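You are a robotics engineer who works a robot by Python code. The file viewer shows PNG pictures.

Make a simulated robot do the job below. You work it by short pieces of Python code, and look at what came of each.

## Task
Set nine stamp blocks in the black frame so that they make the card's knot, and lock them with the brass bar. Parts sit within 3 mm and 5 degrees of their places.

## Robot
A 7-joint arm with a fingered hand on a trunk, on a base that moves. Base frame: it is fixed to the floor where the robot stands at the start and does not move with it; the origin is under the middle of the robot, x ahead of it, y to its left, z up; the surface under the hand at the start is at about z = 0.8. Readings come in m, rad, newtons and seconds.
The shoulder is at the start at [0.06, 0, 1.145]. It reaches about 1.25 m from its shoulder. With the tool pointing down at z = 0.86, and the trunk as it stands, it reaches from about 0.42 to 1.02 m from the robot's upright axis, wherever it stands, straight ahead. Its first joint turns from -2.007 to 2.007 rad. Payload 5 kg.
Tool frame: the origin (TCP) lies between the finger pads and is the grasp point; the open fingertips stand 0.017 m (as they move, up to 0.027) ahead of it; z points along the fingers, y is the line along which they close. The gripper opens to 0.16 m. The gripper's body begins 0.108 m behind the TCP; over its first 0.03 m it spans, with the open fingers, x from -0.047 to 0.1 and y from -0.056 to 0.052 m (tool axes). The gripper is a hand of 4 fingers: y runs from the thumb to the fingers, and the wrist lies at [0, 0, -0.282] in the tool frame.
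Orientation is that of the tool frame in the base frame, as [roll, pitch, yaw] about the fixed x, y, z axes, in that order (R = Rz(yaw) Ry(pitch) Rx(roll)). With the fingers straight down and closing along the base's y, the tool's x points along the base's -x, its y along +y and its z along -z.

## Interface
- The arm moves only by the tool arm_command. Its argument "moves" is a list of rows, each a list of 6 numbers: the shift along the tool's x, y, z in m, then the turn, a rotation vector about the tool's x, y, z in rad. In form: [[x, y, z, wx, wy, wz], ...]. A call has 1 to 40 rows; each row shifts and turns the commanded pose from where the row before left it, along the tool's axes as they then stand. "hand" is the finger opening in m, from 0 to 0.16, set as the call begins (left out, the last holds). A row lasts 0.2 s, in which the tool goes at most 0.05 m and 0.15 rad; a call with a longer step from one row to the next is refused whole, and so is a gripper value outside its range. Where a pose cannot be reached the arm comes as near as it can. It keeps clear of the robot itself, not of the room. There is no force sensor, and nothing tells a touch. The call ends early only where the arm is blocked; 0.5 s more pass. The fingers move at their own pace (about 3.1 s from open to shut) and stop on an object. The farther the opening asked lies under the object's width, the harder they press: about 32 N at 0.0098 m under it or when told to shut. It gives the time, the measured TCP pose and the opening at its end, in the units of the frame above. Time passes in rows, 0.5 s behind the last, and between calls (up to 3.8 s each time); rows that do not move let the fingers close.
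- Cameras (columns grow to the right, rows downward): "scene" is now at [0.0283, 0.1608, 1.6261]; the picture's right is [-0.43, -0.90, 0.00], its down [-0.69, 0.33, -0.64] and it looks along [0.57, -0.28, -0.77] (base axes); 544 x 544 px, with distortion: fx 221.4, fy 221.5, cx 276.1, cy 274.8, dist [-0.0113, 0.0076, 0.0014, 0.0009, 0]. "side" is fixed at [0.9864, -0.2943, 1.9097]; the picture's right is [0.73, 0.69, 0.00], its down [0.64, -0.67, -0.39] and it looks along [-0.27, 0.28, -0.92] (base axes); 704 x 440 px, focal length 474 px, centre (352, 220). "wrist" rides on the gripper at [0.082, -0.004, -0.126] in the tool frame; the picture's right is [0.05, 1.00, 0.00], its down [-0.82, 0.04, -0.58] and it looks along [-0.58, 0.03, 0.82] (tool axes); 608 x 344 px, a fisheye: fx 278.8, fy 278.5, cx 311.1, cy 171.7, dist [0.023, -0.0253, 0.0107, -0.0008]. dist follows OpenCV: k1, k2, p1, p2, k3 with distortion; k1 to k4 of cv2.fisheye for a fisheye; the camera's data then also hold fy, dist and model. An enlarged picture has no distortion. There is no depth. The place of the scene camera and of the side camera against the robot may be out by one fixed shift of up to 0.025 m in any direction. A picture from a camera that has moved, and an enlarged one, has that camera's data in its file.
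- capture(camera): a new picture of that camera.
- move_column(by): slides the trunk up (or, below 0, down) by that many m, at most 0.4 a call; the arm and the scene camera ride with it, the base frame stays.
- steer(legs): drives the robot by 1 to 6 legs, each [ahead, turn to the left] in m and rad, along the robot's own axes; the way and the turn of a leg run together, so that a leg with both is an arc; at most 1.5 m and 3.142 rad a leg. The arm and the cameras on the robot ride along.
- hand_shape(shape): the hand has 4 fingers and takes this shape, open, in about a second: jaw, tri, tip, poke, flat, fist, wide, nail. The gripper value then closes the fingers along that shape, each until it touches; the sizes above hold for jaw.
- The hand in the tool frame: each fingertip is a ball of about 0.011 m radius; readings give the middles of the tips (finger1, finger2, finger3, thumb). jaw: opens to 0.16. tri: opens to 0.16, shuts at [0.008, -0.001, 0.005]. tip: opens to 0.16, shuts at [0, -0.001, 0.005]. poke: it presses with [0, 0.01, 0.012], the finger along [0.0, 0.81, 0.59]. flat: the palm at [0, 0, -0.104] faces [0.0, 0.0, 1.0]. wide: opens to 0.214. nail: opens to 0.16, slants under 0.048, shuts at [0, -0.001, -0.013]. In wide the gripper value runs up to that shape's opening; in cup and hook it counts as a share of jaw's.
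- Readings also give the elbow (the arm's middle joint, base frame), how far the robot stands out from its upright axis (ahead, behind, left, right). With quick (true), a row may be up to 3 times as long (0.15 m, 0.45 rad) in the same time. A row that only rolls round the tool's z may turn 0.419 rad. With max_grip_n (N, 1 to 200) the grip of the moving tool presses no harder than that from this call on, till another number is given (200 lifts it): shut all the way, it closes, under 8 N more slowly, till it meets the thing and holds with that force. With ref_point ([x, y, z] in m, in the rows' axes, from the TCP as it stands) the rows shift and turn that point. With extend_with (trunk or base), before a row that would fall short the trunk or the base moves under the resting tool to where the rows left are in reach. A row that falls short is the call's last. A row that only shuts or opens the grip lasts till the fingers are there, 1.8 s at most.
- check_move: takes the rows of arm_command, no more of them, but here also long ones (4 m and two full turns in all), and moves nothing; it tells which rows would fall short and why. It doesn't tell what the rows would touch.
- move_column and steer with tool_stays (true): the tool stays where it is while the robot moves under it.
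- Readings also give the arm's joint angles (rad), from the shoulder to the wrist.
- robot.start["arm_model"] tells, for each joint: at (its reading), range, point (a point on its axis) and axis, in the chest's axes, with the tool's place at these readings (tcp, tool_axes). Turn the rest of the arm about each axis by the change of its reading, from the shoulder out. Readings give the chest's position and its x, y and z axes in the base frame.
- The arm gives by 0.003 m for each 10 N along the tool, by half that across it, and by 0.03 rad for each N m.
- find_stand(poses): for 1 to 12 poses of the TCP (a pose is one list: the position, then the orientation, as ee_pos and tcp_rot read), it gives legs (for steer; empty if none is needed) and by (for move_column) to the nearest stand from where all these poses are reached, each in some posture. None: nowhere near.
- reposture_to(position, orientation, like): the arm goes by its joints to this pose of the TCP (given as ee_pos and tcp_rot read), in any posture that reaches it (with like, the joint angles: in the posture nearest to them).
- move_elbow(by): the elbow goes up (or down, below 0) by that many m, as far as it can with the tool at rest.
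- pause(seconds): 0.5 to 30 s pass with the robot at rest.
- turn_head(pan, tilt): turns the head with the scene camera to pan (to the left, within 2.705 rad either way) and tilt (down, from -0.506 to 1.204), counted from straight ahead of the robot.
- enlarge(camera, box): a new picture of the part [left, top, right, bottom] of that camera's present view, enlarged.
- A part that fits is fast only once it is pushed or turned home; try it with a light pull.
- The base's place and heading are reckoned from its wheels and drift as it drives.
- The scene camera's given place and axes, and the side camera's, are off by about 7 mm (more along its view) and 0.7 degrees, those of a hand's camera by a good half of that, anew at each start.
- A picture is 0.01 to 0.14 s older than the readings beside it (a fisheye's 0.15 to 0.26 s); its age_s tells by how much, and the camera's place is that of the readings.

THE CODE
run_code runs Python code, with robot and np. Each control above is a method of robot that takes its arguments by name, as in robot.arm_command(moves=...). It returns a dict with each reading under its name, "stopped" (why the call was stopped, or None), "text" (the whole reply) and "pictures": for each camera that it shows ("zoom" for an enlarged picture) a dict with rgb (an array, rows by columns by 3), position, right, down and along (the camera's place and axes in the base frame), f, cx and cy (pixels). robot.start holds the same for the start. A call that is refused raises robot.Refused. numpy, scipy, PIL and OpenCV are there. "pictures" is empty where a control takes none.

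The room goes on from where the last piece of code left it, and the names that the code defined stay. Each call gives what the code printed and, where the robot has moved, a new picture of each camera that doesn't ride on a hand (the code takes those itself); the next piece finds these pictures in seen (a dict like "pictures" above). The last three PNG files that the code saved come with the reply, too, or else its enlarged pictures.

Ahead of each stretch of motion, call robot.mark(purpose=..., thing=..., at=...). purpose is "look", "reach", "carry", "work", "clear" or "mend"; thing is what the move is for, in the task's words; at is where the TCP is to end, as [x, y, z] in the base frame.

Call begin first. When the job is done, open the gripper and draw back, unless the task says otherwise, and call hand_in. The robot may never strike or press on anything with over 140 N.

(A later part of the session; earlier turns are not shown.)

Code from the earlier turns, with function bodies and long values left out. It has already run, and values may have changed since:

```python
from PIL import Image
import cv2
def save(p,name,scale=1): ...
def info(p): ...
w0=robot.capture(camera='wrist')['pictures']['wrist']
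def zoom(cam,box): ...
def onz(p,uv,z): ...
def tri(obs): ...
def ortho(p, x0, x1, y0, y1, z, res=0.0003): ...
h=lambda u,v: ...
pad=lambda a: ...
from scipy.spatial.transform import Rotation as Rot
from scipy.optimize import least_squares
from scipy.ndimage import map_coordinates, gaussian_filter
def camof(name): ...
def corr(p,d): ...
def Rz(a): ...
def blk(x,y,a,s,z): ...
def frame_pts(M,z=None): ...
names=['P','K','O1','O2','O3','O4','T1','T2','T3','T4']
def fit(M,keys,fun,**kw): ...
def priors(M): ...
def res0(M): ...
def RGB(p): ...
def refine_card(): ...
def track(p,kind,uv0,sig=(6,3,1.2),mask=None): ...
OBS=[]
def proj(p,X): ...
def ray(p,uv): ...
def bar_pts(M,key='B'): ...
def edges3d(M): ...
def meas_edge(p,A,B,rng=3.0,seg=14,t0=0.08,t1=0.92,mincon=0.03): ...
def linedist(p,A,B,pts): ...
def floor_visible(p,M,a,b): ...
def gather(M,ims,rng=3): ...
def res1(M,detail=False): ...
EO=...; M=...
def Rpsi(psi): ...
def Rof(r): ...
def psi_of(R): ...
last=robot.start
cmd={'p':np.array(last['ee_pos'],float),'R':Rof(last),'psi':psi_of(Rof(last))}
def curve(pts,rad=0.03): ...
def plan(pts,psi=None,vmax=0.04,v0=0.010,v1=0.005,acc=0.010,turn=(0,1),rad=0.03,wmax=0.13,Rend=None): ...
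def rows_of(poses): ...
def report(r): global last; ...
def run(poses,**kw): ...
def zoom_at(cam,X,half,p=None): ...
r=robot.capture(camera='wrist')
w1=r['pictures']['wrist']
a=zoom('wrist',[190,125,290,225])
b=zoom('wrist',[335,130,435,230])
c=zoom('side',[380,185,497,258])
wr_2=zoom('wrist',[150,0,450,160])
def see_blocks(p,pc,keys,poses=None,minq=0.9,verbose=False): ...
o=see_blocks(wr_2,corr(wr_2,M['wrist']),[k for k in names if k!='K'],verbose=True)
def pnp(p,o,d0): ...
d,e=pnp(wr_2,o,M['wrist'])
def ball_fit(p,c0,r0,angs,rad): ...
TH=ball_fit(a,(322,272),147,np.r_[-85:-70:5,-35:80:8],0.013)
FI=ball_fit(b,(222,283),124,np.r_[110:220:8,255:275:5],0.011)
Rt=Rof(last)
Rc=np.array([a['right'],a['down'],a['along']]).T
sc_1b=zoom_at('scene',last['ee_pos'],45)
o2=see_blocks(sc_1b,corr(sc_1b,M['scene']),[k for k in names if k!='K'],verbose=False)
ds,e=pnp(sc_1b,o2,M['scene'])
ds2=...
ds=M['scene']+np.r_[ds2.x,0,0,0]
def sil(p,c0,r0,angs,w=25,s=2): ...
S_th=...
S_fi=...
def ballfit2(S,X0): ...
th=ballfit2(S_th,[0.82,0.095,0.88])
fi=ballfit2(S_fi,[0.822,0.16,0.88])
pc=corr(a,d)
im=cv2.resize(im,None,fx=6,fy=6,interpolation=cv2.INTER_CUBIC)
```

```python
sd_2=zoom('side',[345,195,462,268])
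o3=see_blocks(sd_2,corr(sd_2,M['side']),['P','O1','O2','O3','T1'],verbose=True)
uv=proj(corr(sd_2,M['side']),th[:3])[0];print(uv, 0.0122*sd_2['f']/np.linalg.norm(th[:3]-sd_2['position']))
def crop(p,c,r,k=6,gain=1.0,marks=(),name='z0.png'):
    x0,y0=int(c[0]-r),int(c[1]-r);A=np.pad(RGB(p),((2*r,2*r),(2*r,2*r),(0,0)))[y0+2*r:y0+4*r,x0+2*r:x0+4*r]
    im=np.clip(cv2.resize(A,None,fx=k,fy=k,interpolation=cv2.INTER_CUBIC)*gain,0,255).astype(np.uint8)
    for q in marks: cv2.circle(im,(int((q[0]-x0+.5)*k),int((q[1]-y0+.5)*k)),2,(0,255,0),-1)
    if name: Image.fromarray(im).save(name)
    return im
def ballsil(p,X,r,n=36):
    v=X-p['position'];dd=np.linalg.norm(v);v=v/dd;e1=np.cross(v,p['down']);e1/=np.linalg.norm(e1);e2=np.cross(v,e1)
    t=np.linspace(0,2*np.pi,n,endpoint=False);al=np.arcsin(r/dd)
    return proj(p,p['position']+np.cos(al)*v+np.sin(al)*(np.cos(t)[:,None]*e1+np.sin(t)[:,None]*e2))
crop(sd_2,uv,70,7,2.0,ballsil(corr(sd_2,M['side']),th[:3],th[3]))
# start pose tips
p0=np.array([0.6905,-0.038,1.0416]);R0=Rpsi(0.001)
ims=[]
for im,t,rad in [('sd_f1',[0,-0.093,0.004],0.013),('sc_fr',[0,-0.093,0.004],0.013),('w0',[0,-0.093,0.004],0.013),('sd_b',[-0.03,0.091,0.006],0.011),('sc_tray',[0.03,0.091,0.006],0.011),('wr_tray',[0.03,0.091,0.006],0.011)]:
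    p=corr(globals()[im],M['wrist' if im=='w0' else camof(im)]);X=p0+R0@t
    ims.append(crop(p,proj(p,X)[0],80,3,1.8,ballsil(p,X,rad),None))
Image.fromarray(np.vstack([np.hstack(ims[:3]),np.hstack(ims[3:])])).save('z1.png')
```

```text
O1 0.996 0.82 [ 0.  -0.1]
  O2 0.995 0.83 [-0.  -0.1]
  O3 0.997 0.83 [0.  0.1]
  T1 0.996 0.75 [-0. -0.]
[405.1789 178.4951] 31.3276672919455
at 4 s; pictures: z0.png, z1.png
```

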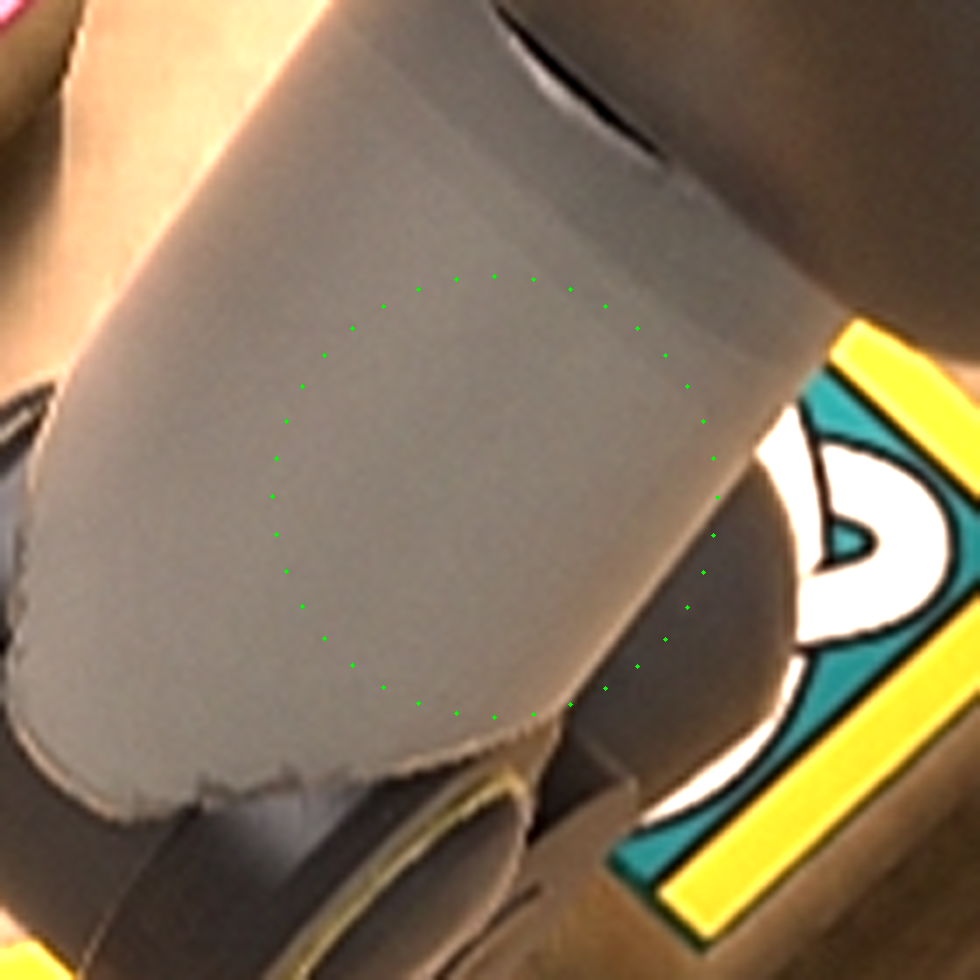

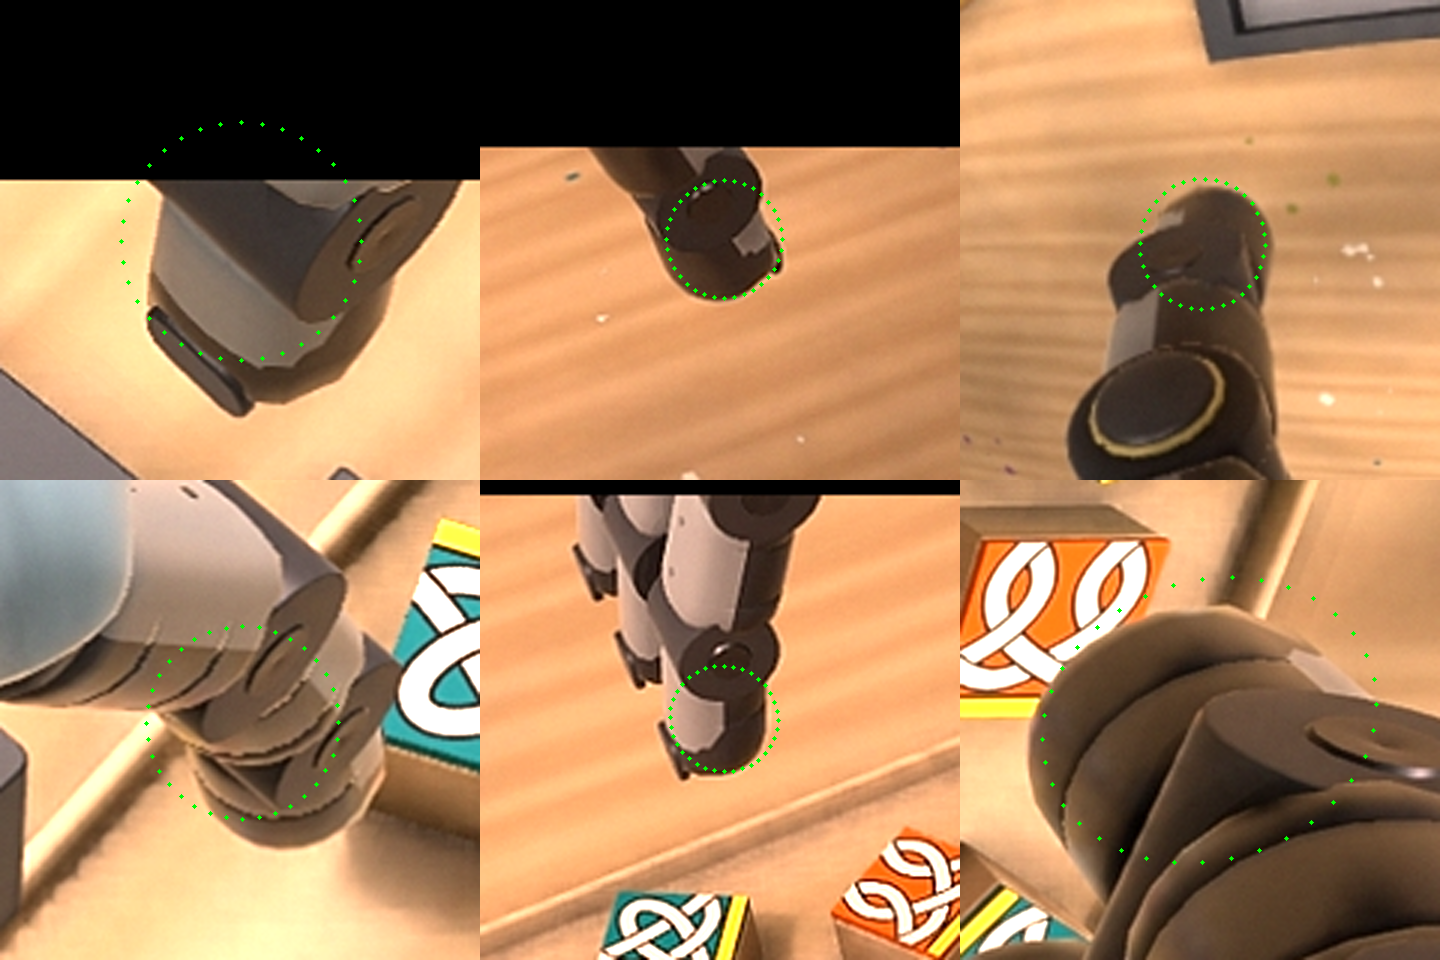

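```python
print(robot.check_move(moves=[[0,0,0,0,0,0]])['text'])
a2=zoom('wrist',[190,125,290,225]);b2=zoom('wrist',[335,130,435,230]);wr_2=zoom('wrist',[150,0,450,160])
print(np.abs(RGB(a2)-RGB(a)).mean(),np.abs(RGB(b2)-RGB(b)).mean(),a2['position'])
x0,y0=int(uv[0]-70),int(uv[1]-70)
pts=np.array([(758,450),(785,500),(797,570),(797,640),(785,700),(755,750),(700,788)])/7-0.5+[x0,y0]
S_th2=[(corr(a2,d),sil(a2,(322,272),147,np.r_[-85:-70:5,-35:80:8])),(corr(sd_2,M['side']),pts)]
th=ballfit2(S_th2,[0.822,0.095,0.876]);print(th,Rt.T@(th[:3]-pc['position']))
crop(sd_2,uv,70,7,2.0,ballsil(corr(sd_2,M['side']),th[:3],th[3]))
sc_1c=zoom_at('scene',last['ee_pos'],45)
crop(sc_1c,(270,265),100,5,1.5,ballsil(corr(sc_1c,ds),th[:3],th[3]),'z1.png');
```

```text
every row is in reach
fingertips at the last pose, as now bent (base frame): [[0.794, 0.253, 0.886], [0.819, 0.157, 0.886], [0.854, 0.249, 0.886], [0.815, 0.093, 0.885]]
2.0348947 7.188785 [0.7378 0.1278 0.9973]
[-0.1  0.2  0.3 -0.6 -0.3 -0.1 -0.1  0.   0.  -0.1 -0.   0.1 -0.3 -0.2 -0.2 -0.2 -0.2 -0.   3.6  3.3  2.4  1.8  1.5  0.8 -0.7]
[0.8224 0.0943 0.8767 0.0133] [-0.0851 -0.0327  0.1176]
at 4 s; pictures: scene, side, z0.png, z1.png
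```

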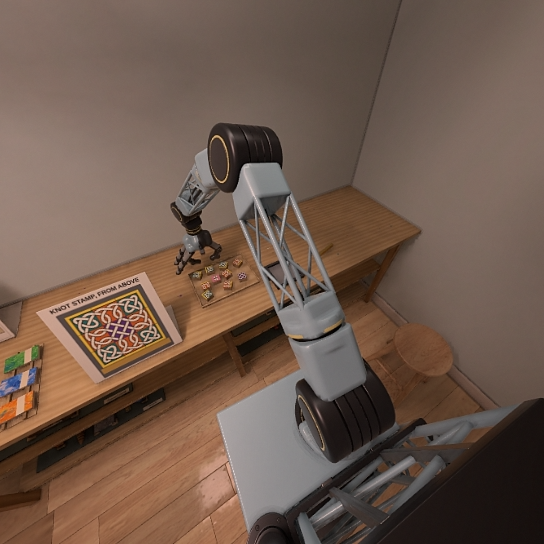

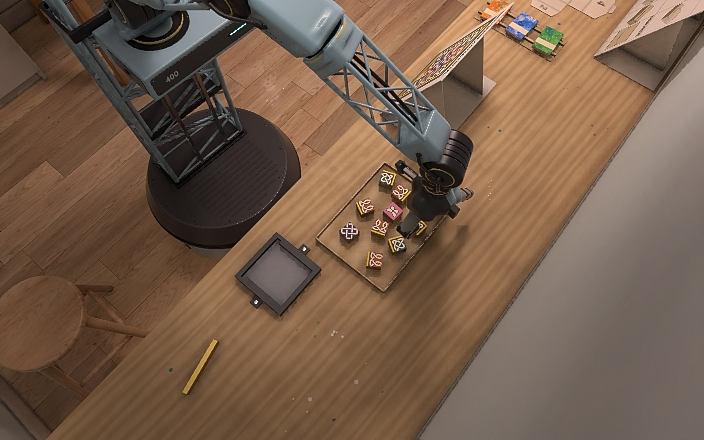

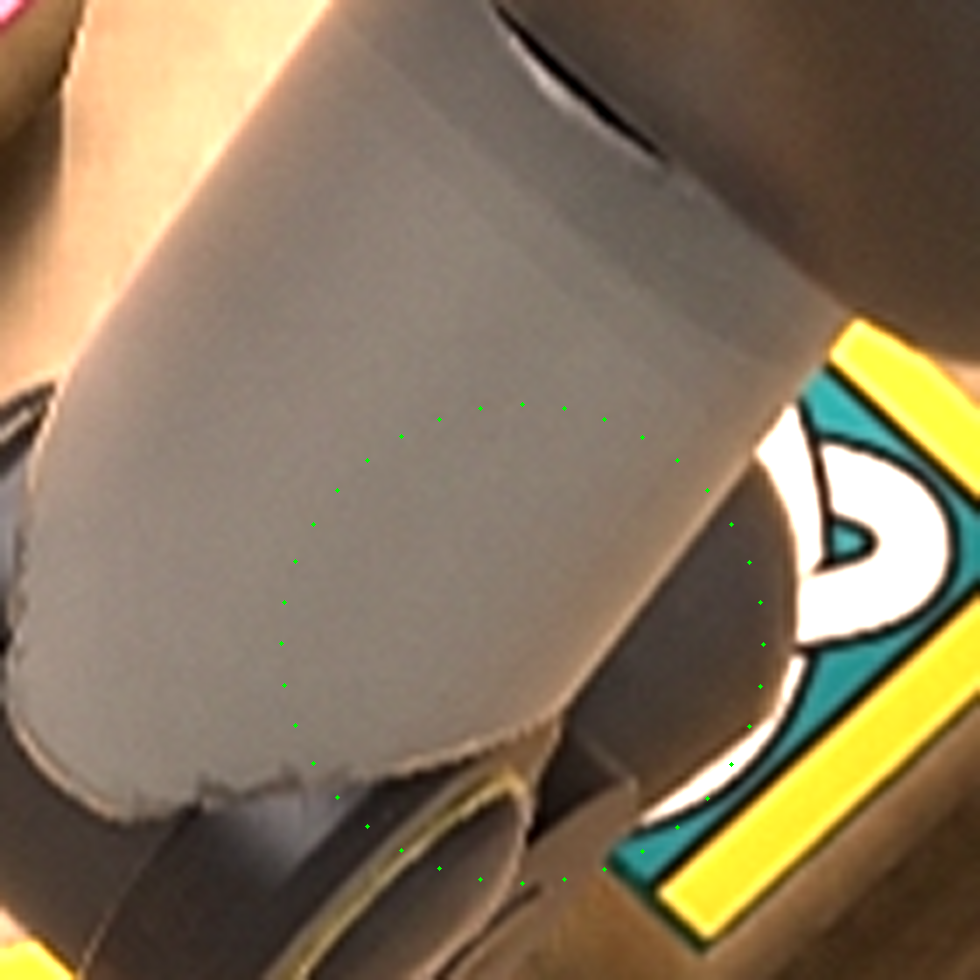

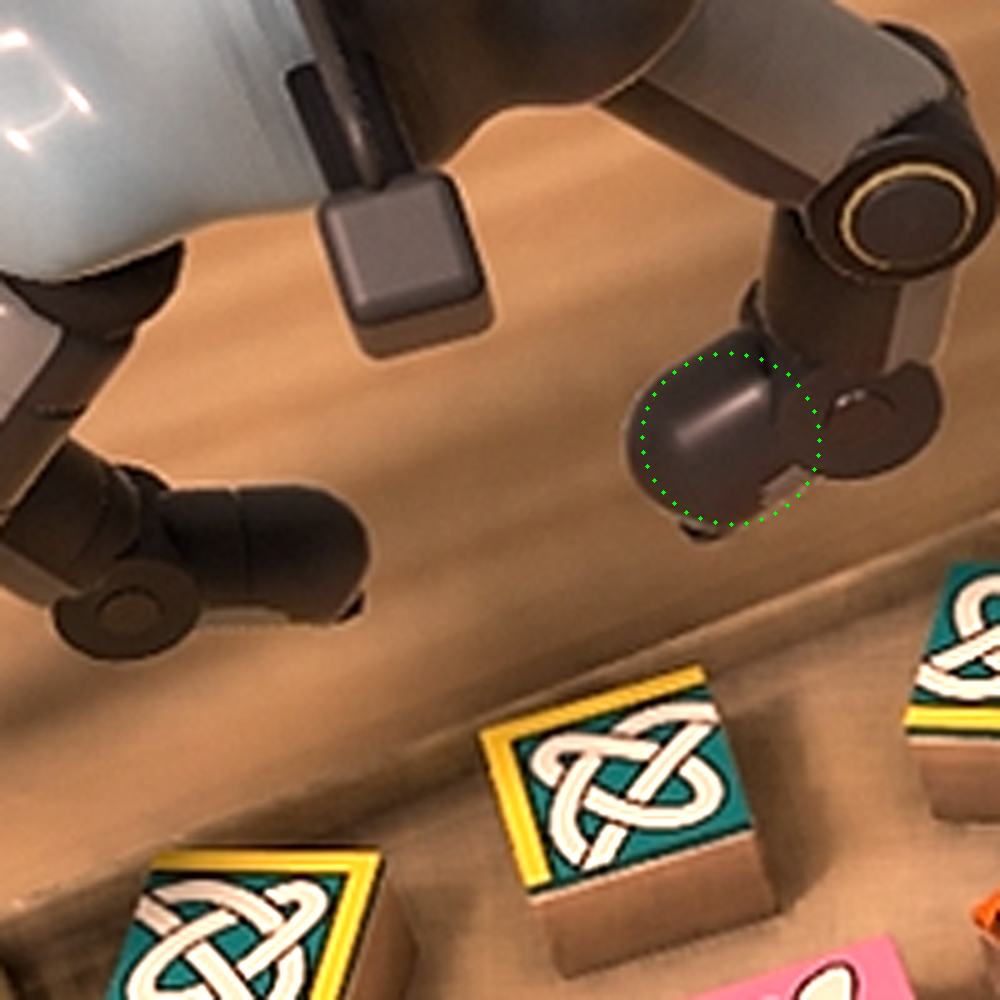

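```python
def Rcam(p):
    R=np.array([p['right'],p['down'],p['along']]).T;U,_,Vt=np.linalg.svd(R);return U@Vt
RC0=Rot.from_matrix([Rof(robot.start).T@Rcam(w0),Rt.T@Rcam(w1)]).mean().as_matrix()
M['tc']=np.array([0.0834,-0.004,-0.1275,0,0,0.]);TC0=M['tc'].copy()
ST={1:(np.array(robot.start['ee_pos'],float),Rof(robot.start)),2:(cmd['p'].copy(),cmd['R'].copy())}
M['e1']=np.zeros(6);M['e2']=np.zeros(6)
def toolpose(M,i):
    p,R=ST[i];e=M[f'e{i}'];return p+e[:3],Rot.from_rotvec(e[3:]).as_matrix()@R
def wcam(p,tp,tR,tc):
    q=dict(p);q['position']=tp+tR@tc[:3];q['right'],q['down'],q['along']=(tR@RC0@Rot.from_rotvec(tc[3:]).as_matrix()).T;return q
STN={'wr_tray':1,'wr_fr':1,'wr_bar':1,'wr_2':2}
def camx(M,im):
    p=globals()[im]
    if im in STN: return wcam(p,*toolpose(M,STN[im]),M['tc'])
    return corr(p,M[camof(im)])
for k,uv_ in see_blocks(wr_2,corr(wr_2,d),[k for k in names if k!='K']).items(): OBS.append(('wr_2',k,uv_))
def res2(M):
    r=[M['scene'][:3]/0.015,M['scene'][3:]/0.008,M['side'][:3]/0.015,M['side'][3:]/0.008,(M['tc'][:3]-TC0[:3])/0.0007,M['tc'][3:]/0.006]
    for i in ST: r+=[M[f'e{i}'][:3]/0.0007,M[f'e{i}'][3:]/0.002]
    P={};E=edges3d(M)
    def cam(im):
        if im not in P:P[im]=camx(M,im)
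        return P[im]
    for im,k,uv in OBS: r.append((proj(cam(im),blk(*M[k],M['s'][0],M['zb'][0]))-uv).ravel()/0.2)
    for im,k,pts in EO:
        e=linedist(cam(im),*E[k],pts);r.append(e/0.6/np.sqrt(max(1,len(e)/2)))
    return np.concatenate(r)
keys=['scene','side','tc','e1','e2','s','zb','F','Fd','Fz','B','Bd']+[k for k in names if k!='K']
M['zb']=M['zb'][:1];M['Fz']=M['Fz'][:2]
M,r,sd=fit(M,keys,res2,loss='soft_l1');print(np.sqrt(np.mean(r.fun**2)))
for k in sd: print(k,M[k],'+-',sd[k])
# nails in tool frame
ptool=lambda p:wcam(p,np.zeros(3),np.eye(3),M['tc'])
for p,uvn,xx in [(a,(416,146),0.006),(a,(416,146),0.0075),(b,(141,174),0.005),(b,(141,174),0.0065)]:
    q=ptool(p);dd=ray(q,uvn)[0];print(q['position']+dd*(xx-q['position'][0])/dd[0])
for p,S in ((a,TH),(b,FI)):
    q=ptool(p);dd=Rcam(q)@S[0];print('ball',q['position']+dd*(0-q['position'][0])/dd[0],-q['position'][0]/dd[0])
# block height
f=lambda z:np.concatenate([proj(camx(M,im),blk(*M[k],M['s'][0],z[0])[i])[0]-h(*q) for im,k,i,q in [('wr_2','T2',1,(733,683)),('wr_2','T2',2,(571,674)),('wr_2','T1',0,(295,631)),('wr_2','T1',3,(450,713)),('wr_2','T3',1,(905,614)),('wr_2','O2',2,(428,494))]])
rr=least_squares(f,[0.80],x_scale=0.001);print(rr.x,M['zb'][0]-rr.x,rr.fun)
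```

```text
0.349159914807068
scene [ 0.0101 -0.0096  0.0204  0.0021  0.0007  0.0111] +- [0.0026 0.0015 0.0032 0.0008 0.0024 0.0028]
side [-0.0034  0.0131  0.0083  0.004   0.0036 -0.0056] +- [0.0023 0.0014 0.0036 0.0008 0.0017 0.0033]
tc [ 0.0834 -0.0039 -0.1275 -0.0061  0.003  -0.0016] +- [0.0007 0.0007 0.0007 0.0017 0.0027 0.0033]
e1 [-0.0003 -0.0001 -0.0002  0.0012 -0.001  -0.0015] +- [0.0007 0.0006 0.0006 0.0018 0.0017 0.0021]
e2 [ 0.0003  0.0002  0.0002 -0.001   0.0005  0.0021] +- [0.0007 0.0006 0.0006 0.0018 0.0017 0.0021]
s [0.0355] +- [0.0001]
zb [0.8293] +- [0.0013]
F [ 0.7067 -0.1827  0.075 ] +- [0.0013 0.0013 0.0037]
Fd [0.1092 0.1216 0.1086 0.126  0.144  0.0115 0.1329] +- [0.0004 0.0005 0.0004 0.0005 0.0006 0.0001 0.0005]
Fz [0.8187 0.8066] +- [0.0014 0.0014]
B [ 0.6809 -0.4492  0.3127] +- [0.002  0.0021 0.0045]
Bd [0.1234 0.0109 0.8213] +- [0.0005 0.0002 0.0014]
P [ 0.6986  0.0012 -0.0836] +- [0.001  0.0009 0.0038]
O1 [ 0.7917 -0.0093  0.6208] +- [0.0011 0.001  0.0039]
O2 [0.7455 0.0606 1.9643] +- [0.001  0.001  0.0037]
O3 [0.6805 0.0765 1.1595] +- [0.0009 0.0009 0.0039]
O4 [ 0.7198  0.1664 -3.0771] +- [0.0011 0.001  0.0037]
T1 [0.8041 0.0576 1.0532] +- [0.0011 0.001  0.0038]
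T2 [ 0.8078  0.1258 -1.6259] +- [0.0011 0.0011 0.0038]
T3 [0.8003 0.1868 2.6617] +- [0.0012 0.0012 0.0038]
T4 [ 0.6676  0.1735 -1.1419] +- [0.0011 0.0011 0.0038]
[ 0.006  -0.0289  0.0008]
[ 0.0075 -0.0284 -0.0017]
[ 0.005   0.0271 -0.0033]
[ 0.0065  0.0265 -0.0056]
ball [ 0.    -0.036 -0.012] 1.0072481533497377
ball [ 0.      0.0333 -0.0129] 0.9615428914968972
[0.7797] [0.0496] [ -3.6924 -16.8493   4.202  -16.5391  17.8534 -15.3953  10.6409 -18.522    1.5218  82.2902  13.6899  -7.1459]
at 4 s; pictures: none, as the robot has not moved
```

```python
f=lambda z:np.concatenate([proj(camx(M,im),blk(*M[k],M['s'][0],z[0])[i])[0]-h(*q) for im,k,i,q in [('wr_2','T2',1,(733,683)),('wr_2','T2',2,(571,674)),('wr_2','T1',0,(295,631)),('wr_2','T1',3,(450,713)),('wr_2','T3',3,(905,614)),('wr_2','O2',2,(428,494))]])
rr=least_squares(f,[0.80],x_scale=0.001,loss='soft_l1');print(rr.x,M['zb'][0]-rr.x,rr.fun)
X=onz(camx(M,'wr_2'),[h(686,268),h(453,260),h(474,522),h(678,528)],M['zb'][0]);dd=X[3]+X[2]-X[0]-X[1];M['K']=np.r_[X.mean(0)[:2],np.arctan2(dd[1],dd[0])];print(M['K'])
S=M['s'][0]
def d_box(c,b):
    q=np.abs(Rz(-b[2])[:2,:2]@(c-b[:2]))-S/2
    return np.linalg.norm(np.maximum(q,0))+min(q.max(),0)
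def clear(k,psi,others,op=0.043):
    y=Rz(psi)[:2,1];c=M[k][:2];m=1
    for o in others:
        m=min(m,d_box(c+y*(op/2+0.012),M[o])-0.012,d_box(c-y*(op/2+0.014),M[o])-0.014)
    return m
opts={}
for k in names:
    if k=='K':continue
    opts[k]=[]
    for n in range(-8,8):
        psi=M[k][2]+n*np.pi/2
        if np.radians(-205)<psi<np.radians(96):
            cl={o:clear(k,psi,[o]) for o in names if o!=k}
            opts[k].append((psi,cl));print(k,round(np.degrees(psi)),{o:round(v*1e3,1) for o,v in cl.items() if v<0.003})
phi=M['F'][2]
cells={(0,0):('T',-90),(0,1):('O',180),(0,2):('T',180),(1,0):('O',-90),(1,1):('P',None),(1,2):('O',90),(2,0):('T',0),(2,1):('O',0),(2,2):('T',90)}
import functools
@functools.lru_cache(None)
def best(placed,used,cur):
    if len(placed)==9: return 0,()
    B=(1e9,())
    for c,(kind,ang) in cells.items():
        if c in placed: continue
        if c==(1,1) and len(placed)!=7: continue
        if c==(2,1) and len(placed)!=8: continue
        if c[0]>0 and (c[0]-1,c[1]) not in placed: continue
        for pp in (0,-90,-180):
            nb=[(c[0],c[1]-1),(c[0],c[1]+1)] if pp!=-90 else [(c[0]-1,c[1]),(c[0]+1,c[1])]
            if c in((1,1),(2,1)):
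                if pp!=-90: continue
            elif any(n in placed for n in nb): continue
            for k in opts:
                if k[0]!=kind or k in used: continue
                for psi,cl in opts[k]:
                    rot=phi+np.radians(pp)-psi
                    if ang is not None and abs((M[k][2]+rot-phi-np.radians(ang)+np.pi)%(2*np.pi)-np.pi)>0.1: continue
                    m=min(v for o,v in cl.items() if o not in used)
                    if m<0.001: continue
                    cost=abs(np.degrees(psi)-cur)**1.3+abs(np.degrees(rot))**1.3+max(0,0.003-m)*3e4
                    b=best(placed|{c},used|{k},pp+4)
                    if cost+b[0]<B[0]: B=(cost+b[0],((k,c,round(np.degrees(psi)),pp+4,round(m*1e3,1)),)+b[1])
    return B
sol=best(frozenset(),frozenset(),-3);print(sol[0]);[print(s) for s in sol[1]];
```

```text
[0.8068] [0.0226] [-0.018   0.2299 -0.5969  0.1623 -1.9735 -0.6313 -0.1666 -0.2491 -1.041  -0.8514  0.2751  1.0471]
[ 0.7393  0.1146 -0.0304]
P -185 {}
P -95 {}
P -5 {}
P 85 {}
O1 -144 {}
O1 -54 {}
O1 36 {}
O2 -157 {'K': np.float64(-10.3)}
O2 -67 {'T1': np.float64(2.1)}
O2 23 {'K': np.float64(-6.4)}
O3 -204 {}
O3 -114 {'O2': np.float64(1.0)}
O3 -24 {}
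O3 66 {'O2': np.float64(-2.4)}
O4 -176 {'K': np.float64(-11.9)}
O4 -86 {'T4': np.float64(-16.2)}
O4 4 {'K': np.float64(-14.1)}
O4 94 {'T4': np.float64(-13.5)}
T1 -120 {'O2': np.float64(-0.5)}
T1 -30 {'O1': np.float64(0.6)}
T1 60 {'O2': np.float64(2.7)}
T2 -183 {'T1': np.float64(1.3), 'T3': np.float64(-11.5)}
T2 -93 {'K': np.float64(0.9)}
T2 -3 {'T1': np.float64(-2.5), 'T3': np.float64(-8.0)}
T2 87 {}
T3 -117 {}
T3 -27 {'T2': np.float64(-1.1)}
T3 63 {}
T4 -155 {}
T4 -65 {'O4': np.float64(-6.7)}
T4 25 {}
5097.943202061566
('O2', (0, 1), -67, 4, np.float64(2.1))
('T4', (0, 2), 25, -86, np.float64(7.8))
('O3', (1, 2), -24, 4, np.float64(14.6))
('T1', (0, 0), 60, -86, np.float64(16.8))
('O4', (1, 0), -86, 4, np.float64(13.4))
('T2', (2, 0), 87, -176, np.float64(4.9))
('T3', (2, 2), -117, -176, np.float64(58.2))
('P', (1, 1), -95, -86, np.float64(23.1))
('O1', (2, 1), -54, -86, np.float64(94.4))
at 4 s; pictures: none, as the robot has not moved
```

```python
ZT=M['zb'][0]
def hold(n): return [(cmd['p'].copy(),cmd['R'].copy(),cmd['psi'])]*n
def settle(ps,n=1): return ps+[ps[-1]]*n
psi=M['O2'][2]-np.pi
tgt=np.r_[M['O2'][:2],ZT+0.034]
robot.mark(purpose='reach',thing='orange edge stamp block',at=[float(x) for x in np.r_[M['O2'][:2],ZT+0.005]])
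r=robot.hand_shape(shape='tip');report(r)
ps=plan([tgt+[0,0,0.014],tgt],psi,vmax=0.012,v0=0.006,v1=0.003,acc=0.003,rad=0.02,turn=(0,0.9),wmax=0.11)
print(len(ps))
r=run(settle(ps,2),hand=0.043)
def station():
    i=max(ST)+1;ST[i]=(cmd['p'].copy(),cmd['R'].copy());M[f'e{i}']=np.zeros(6);return i
def wshot(box=(161,0,461,230)):
    return zoom('wrist',list(box))
def locate(p,keys,verbose=False):
    tp,tR=cmd['p'],cmd['R']
    o=see_blocks(p,wcam(p,tp+E_last[:3],tR,M['tc']),keys,verbose=verbose)
    def f(e):
        q=wcam(p,tp+e[:3],Rot.from_rotvec(e[3:]).as_matrix()@tR,M['tc'])
        return np.concatenate([(proj(q,blk(*M[k],S,ZT))-uv).ravel()/0.2 for k,uv in o.items()]+[e[:3]/0.002,e[3:]/0.004])
    r=least_squares(f,np.zeros(6),x_scale=0.001,loss='soft_l1')
    print('tool err mm/mrad',np.round(r.x*1e3,2),'rms',round(np.sqrt(np.mean(r.fun**2))*0.2,2),list(o))
    return r.x,o
E_last=np.zeros(6)
intray=[k for k in names if k!='K']
wr_3=wshot();e,o=locate(wr_3,intray,True)
i=station();STN['wr_3']=i;OBS+=[('wr_3',k,v) for k,v in o.items()]
save(wr_3,'z0.png',2)
sc_3=zoom_at('scene',cmd['p'],45);save(sc_3,'z1.png',2)
sd_3=zoom_at('side',cmd['p'],58);save(sd_3,'z2.png',2)
```

```text
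t 4.8 stopped None ee [0.8183, 0.1286, 0.8727] err mm [2.5 0.5 1.3] rot err mrad [-0.5  1.   2.2] w 0.1593
  tips [[0.0308, 0.1255, -0.0152], [0.0003, 0.0892, 0.0071], [-0.0297, 0.1253, -0.0147], [-0.0007, -0.0916, 0.0047]] q [0.033, 0.878, 0.314, 1.477, -0.326, 0.838, -1.122] chest [0.001, 0.0005, 1.1446]
13
t 7.8 stopped None ee [0.7475, 0.0607, 0.8646] err mm [2.  0.1 1.3] rot err mrad [-1.2 -2.2  3.7] w 0.0437
  tips [[0.0308, 0.1255, -0.0152], [0.0005, 0.0308, 0.006], [-0.0297, 0.1253, -0.0147], [0.0006, -0.0354, 0.0037]] q [-0.056, 0.745, 0.045, 1.731, -0.051, 0.661, -0.267] chest [0.0008, 0.0004, 1.1446]
  P 0.151 0.68 [-4.7 46.2]
  O1 0.964 0.79 [ 0.8 -0. ]
  O2 0.993 0.79 [1.5 1.4]
  O3 0.993 0.73 [3.  2.6]
  T1 0.903 0.58 [-561.1 -424.2]
  T2 0.997 0.77 [-0.3  2.4]
tool err mm/mrad [-1.11  0.75  0.9  -1.14 -2.3   1.02] rms 424.1 ['O1', 'O2', 'O3', 'T1', 'T2']
at 8 s; pictures: scene, side, z0.png, z1.png, z2.png
```

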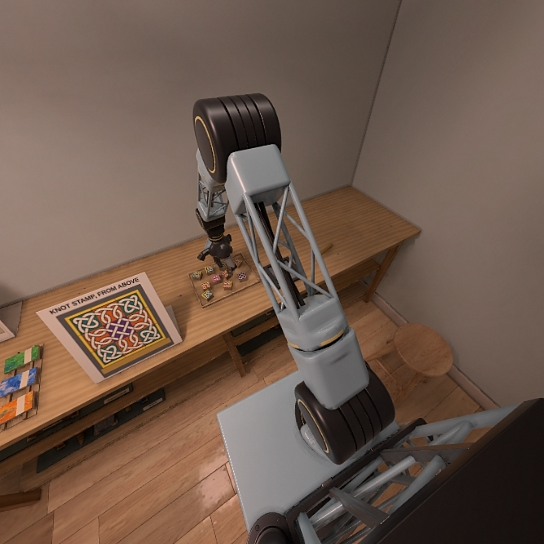

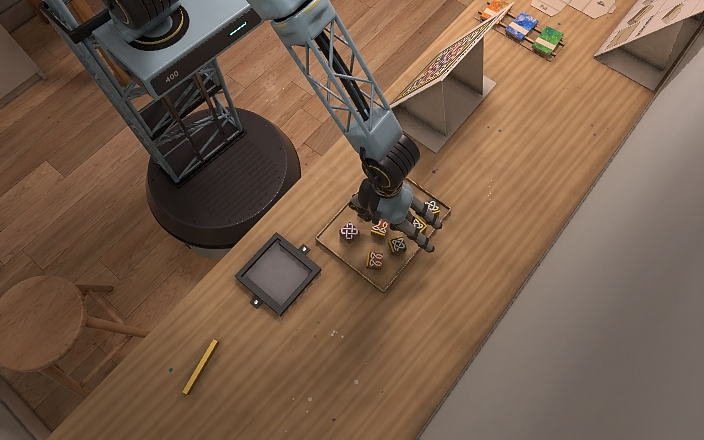

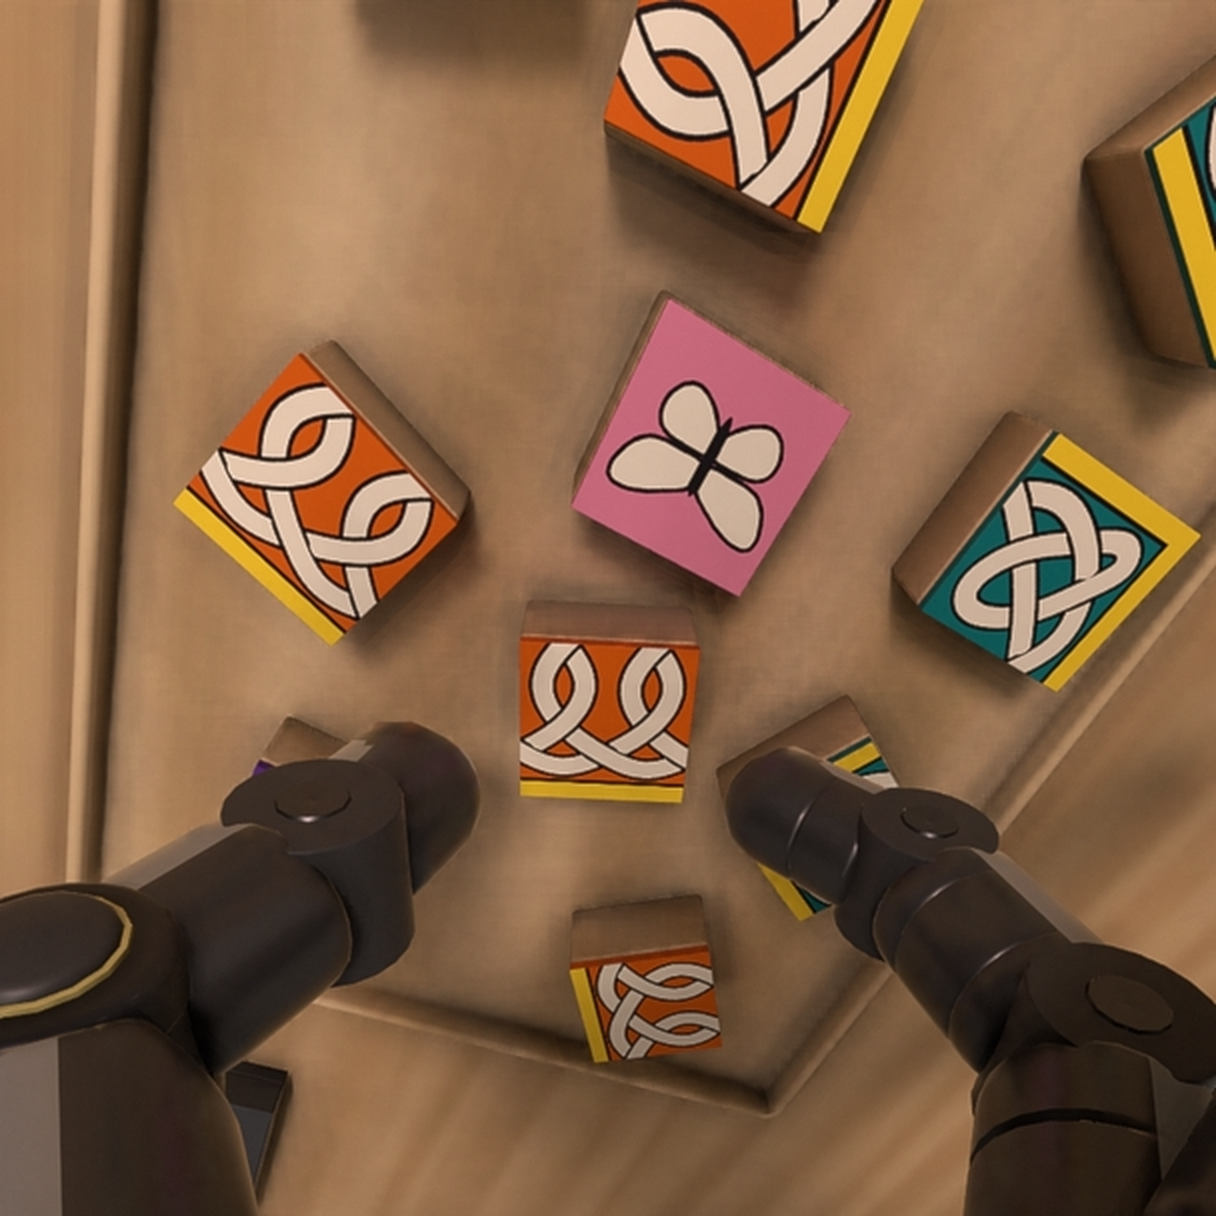

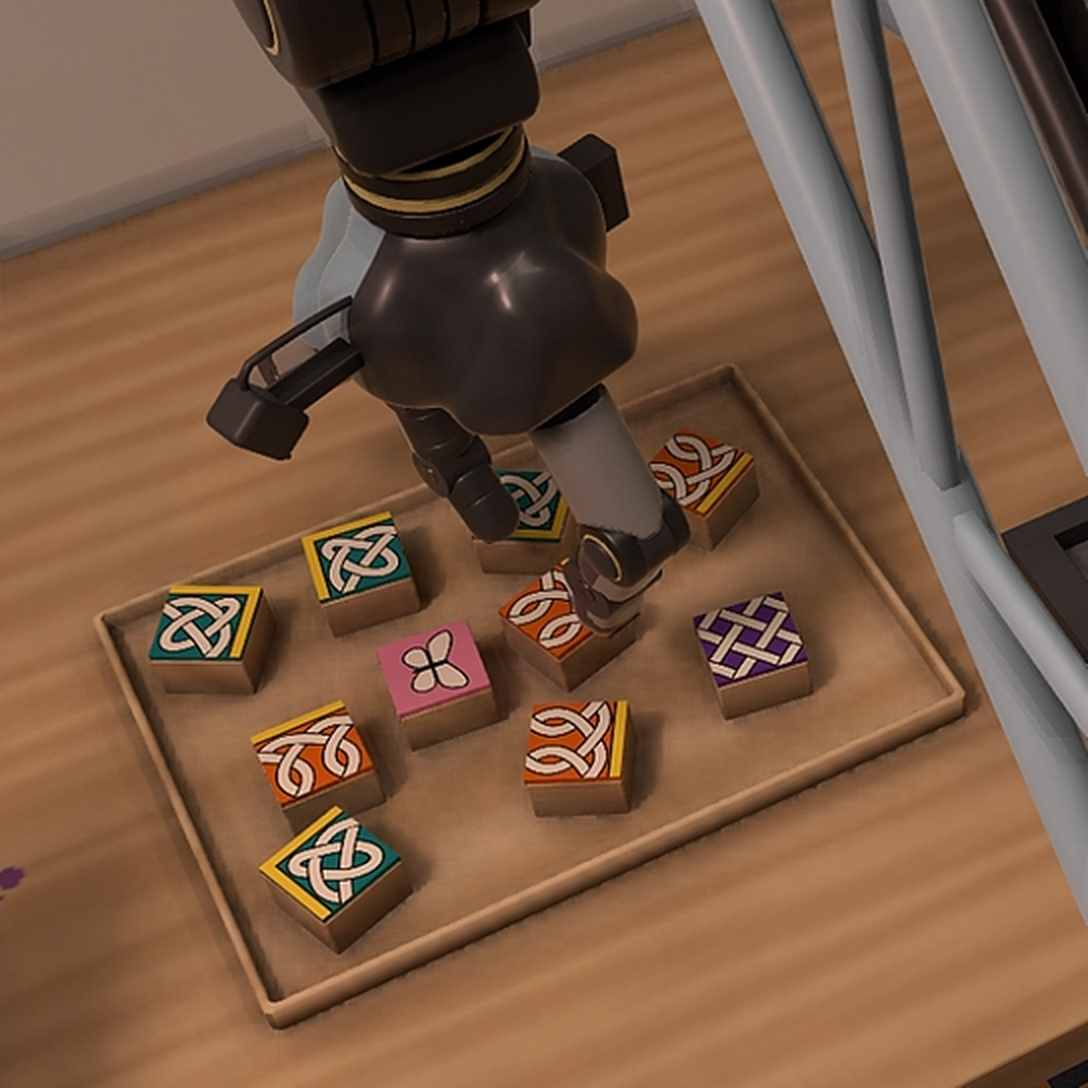

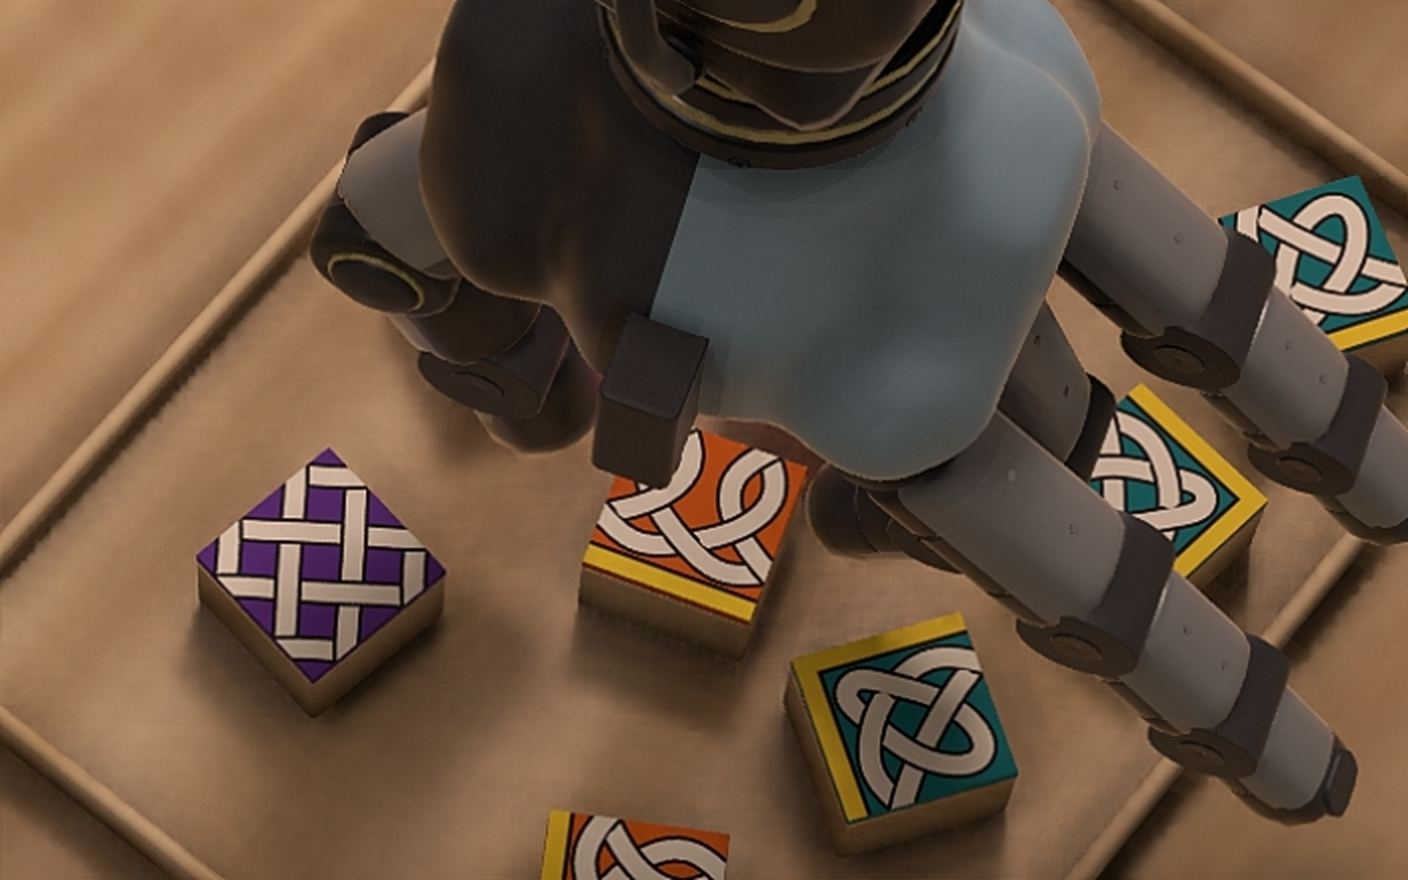

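```python
OBS=[o for o in OBS if not(o[0]=='wr_3' and o[1] in('T1','O1'))]
_sb=see_blocks
def see_blocks(p,pc,keys,poses=None,minq=0.97,verbose=False,maxd=25):
    o=_sb(p,pc,keys,poses,minq,verbose);out={}
    for k,uv in o.items():
        X=poses[k] if poses else blk(*M[k],M['s'][0],M['zb'][0]);dd=uv-proj(pc,X)
        if np.abs(dd).max()<maxd and np.abs(dd-dd.mean(0)).max()<maxd/2.5: out[k]=uv
    return out
def refit():
    global M,S,ZT
    ks=['scene','side','tc','s','zb','F','Fd','Fz','B','Bd']+[k for k in names if k!='K']+[f'e{i}' for i in ST]
    M,r,sd=fit(M,ks,res2,loss='soft_l1');print('rms',np.sqrt(np.mean(r.fun**2)))
    S=M['s'][0];ZT=M['zb'][0]
    for k in ['tc','s','zb','F','Fd','Fz']+[f'e{i}' for i in ST]: print(k,M[k],'+-',sd[k])
refit()
tp,tR=toolpose(M,3)
tips=np.array(last['fingertips'])
ims=[]
for im in ['wr_3','sc_3','sd_3']:
    p=camx(M,im);row=[]
    for j,rad in ((3,0.013),(1,0.011)):
        X=tp+tR@tips[j];rr={'wr_3':60,'sc_3':30,'sd_3':60}[im]
        row.append(crop(p,proj(p,X)[0],rr,240//rr,2.0,ballsil(p,X,rad),None))
    ims.append(np.vstack(row))
Image.fromarray(np.hstack(ims)).save('z0.png')
a3=zoom('wrist',[205,120,305,220]);b3=zoom('wrist',[325,120,425,220])
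Image.fromarray(np.clip(np.hstack([RGB(a3),RGB(b3)])*1.8,0,255).astype(np.uint8)).save('z1.png')
```

```text
rms 0.34989217312420884
tc [ 0.0835 -0.0044 -0.1275 -0.0065  0.0028 -0.0007] +- [0.0006 0.0007 0.0007 0.0014 0.0024 0.0031]
s [0.0355] +- [0.0001]
zb [0.8289] +- [0.0012]
F [ 0.7066 -0.1835  0.0737] +- [0.0011 0.0012 0.0037]
Fd [0.1093 0.1218 0.1087 0.1261 0.1442 0.0115 0.1331] +- [0.0004 0.0005 0.0004 0.0005 0.0006 0.0001 0.0005]
Fz [0.8183 0.8061] +- [0.0012 0.0013]
e1 [-0.0003 -0.0003 -0.0003  0.0008 -0.0006 -0.0018] +- [0.0007 0.0007 0.0006 0.0015 0.0015 0.0015]
e2 [ 0.0007 -0.     -0.0001 -0.0013  0.0007  0.0017] +- [0.0007 0.0006 0.0005 0.0016 0.0015 0.0015]
e3 [-0.0003  0.0003  0.0005 -0.0001 -0.0013  0.0005] +- [0.0007 0.0006 0.0005 0.0016 0.0018 0.0015]
at 8 s; pictures: z0.png, z1.png
```

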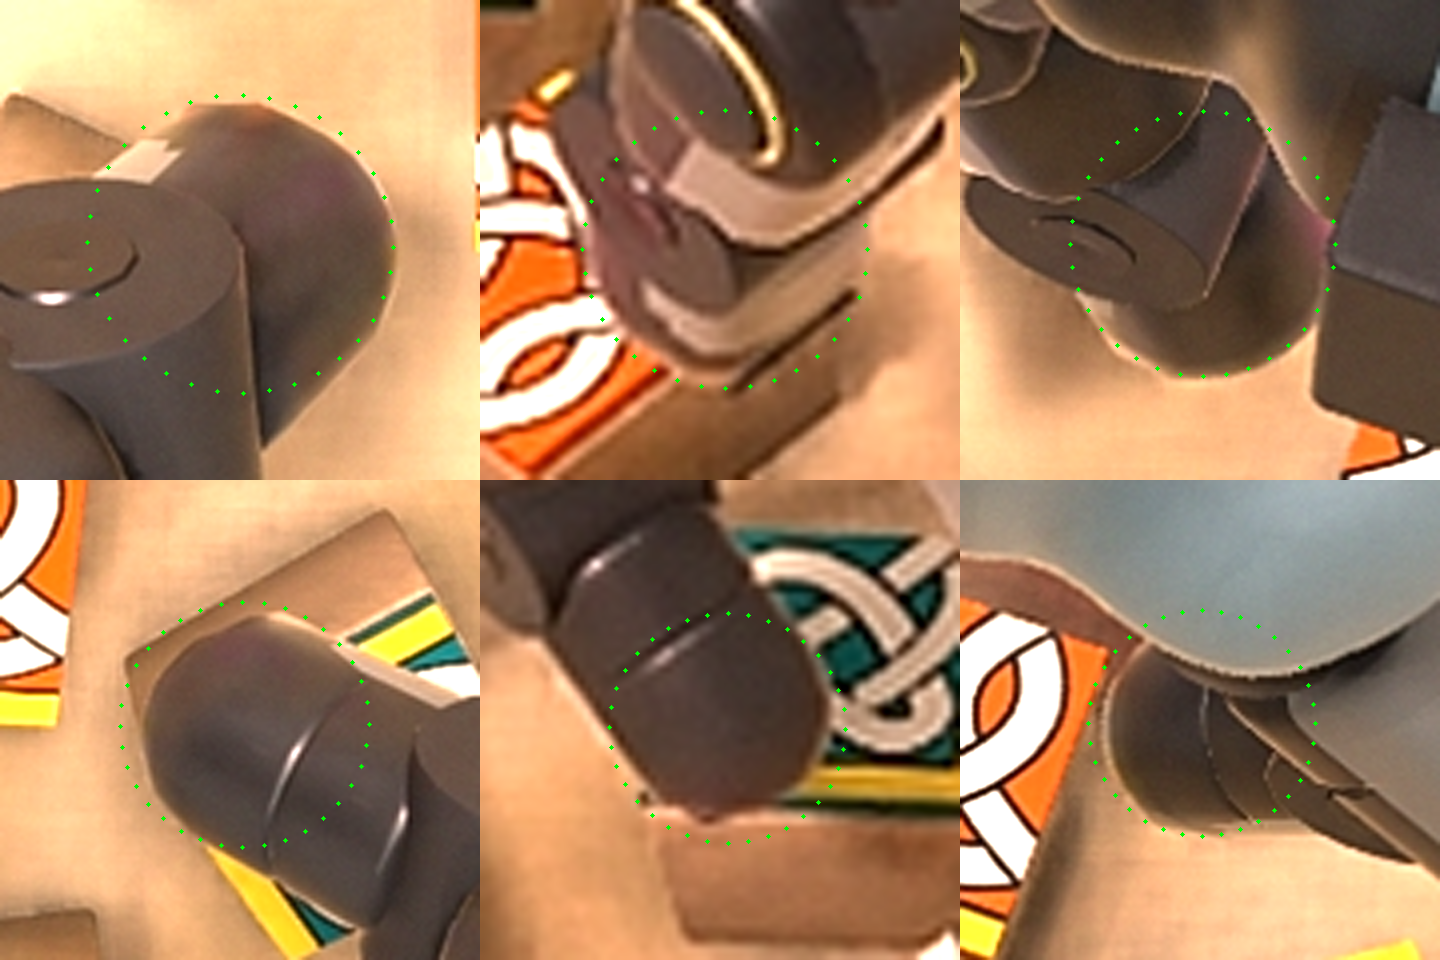

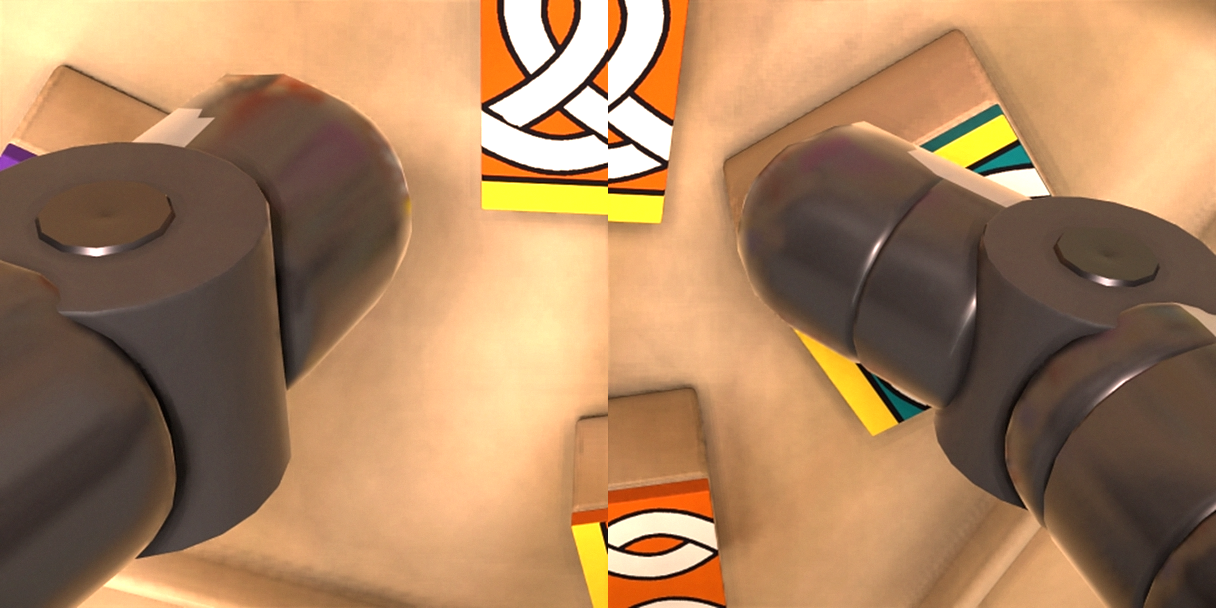

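```python
GZ=0.0045
E_last=M['e3'].copy()
tgt=np.r_[M['O2'][:2],ZT+GZ]-E_last[:3]
robot.mark(purpose='reach',thing='orange edge stamp block',at=[float(x) for x in tgt])
ps=plan([tgt],M['O2'][2]-np.pi-E_last[5],vmax=0.012,v0=0.006,v1=0.003,acc=0.004,turn=(0,0.5))
r=run(settle(ps,1))
wr_4=wshot();e,o=locate(wr_4,intray)
tp,tR=cmd['p']+e[:3],Rot.from_rotvec(e[3:]).as_matrix()@cmd['R']
rel=tR.T@(np.r_[M['O2'][:2],ZT]-tp);print('block top in tool',rel*1e3)
save(wr_4,'z0.png',2)
if abs(rel[0])<0.0012 and abs(rel[1])<0.0015 and abs(rel[2]-GZ)<0.0012:
    r=run(hold(1),hand=0.0,max_grip_n=6)
    wr_5=wshot();save(wr_5,'z1.png',2)
```

```text
t 9.0 stopped None ee [0.7469, 0.0602, 0.8336] err mm [0.8 0.6 0.8] rot err mrad [-1.8 -3.5 -4.4] w 0.0435
  tips [[0.0308, 0.1255, -0.0152], [-0.0006, 0.0317, 0.0061], [-0.0297, 0.1253, -0.0147], [0.0006, -0.0354, 0.0037]] q [-0.058, 0.792, 0.04, 1.728, -0.051, 0.62, -0.26] chest [0.0011, 0.0006, 1.1446]
tool err mm/mrad [-1.09  0.41  1.66 -1.04 -1.18 -5.17] rms 0.08 ['O1', 'O2', 'O3']
block top in tool [-0.3649  0.6828  5.6108]
t 10.3 stopped None ee [0.7468, 0.0602, 0.8337] err mm [0.7 0.6 0.9] rot err mrad [-1.8 -3.5 -4.4] w 0.0334
  tips [[0.0299, 0.1149, -0.0072], [-0.0002, 0.0259, 0.006], [-0.0301, 0.1149, -0.0065], [-0.0004, -0.0291, 0.004]] q [-0.058, 0.792, 0.04, 1.728, -0.051, 0.62, -0.26] chest [0.0009, 0.0005, 1.1446]
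at 10 s; pictures: scene, side, z0.png, z1.png
```

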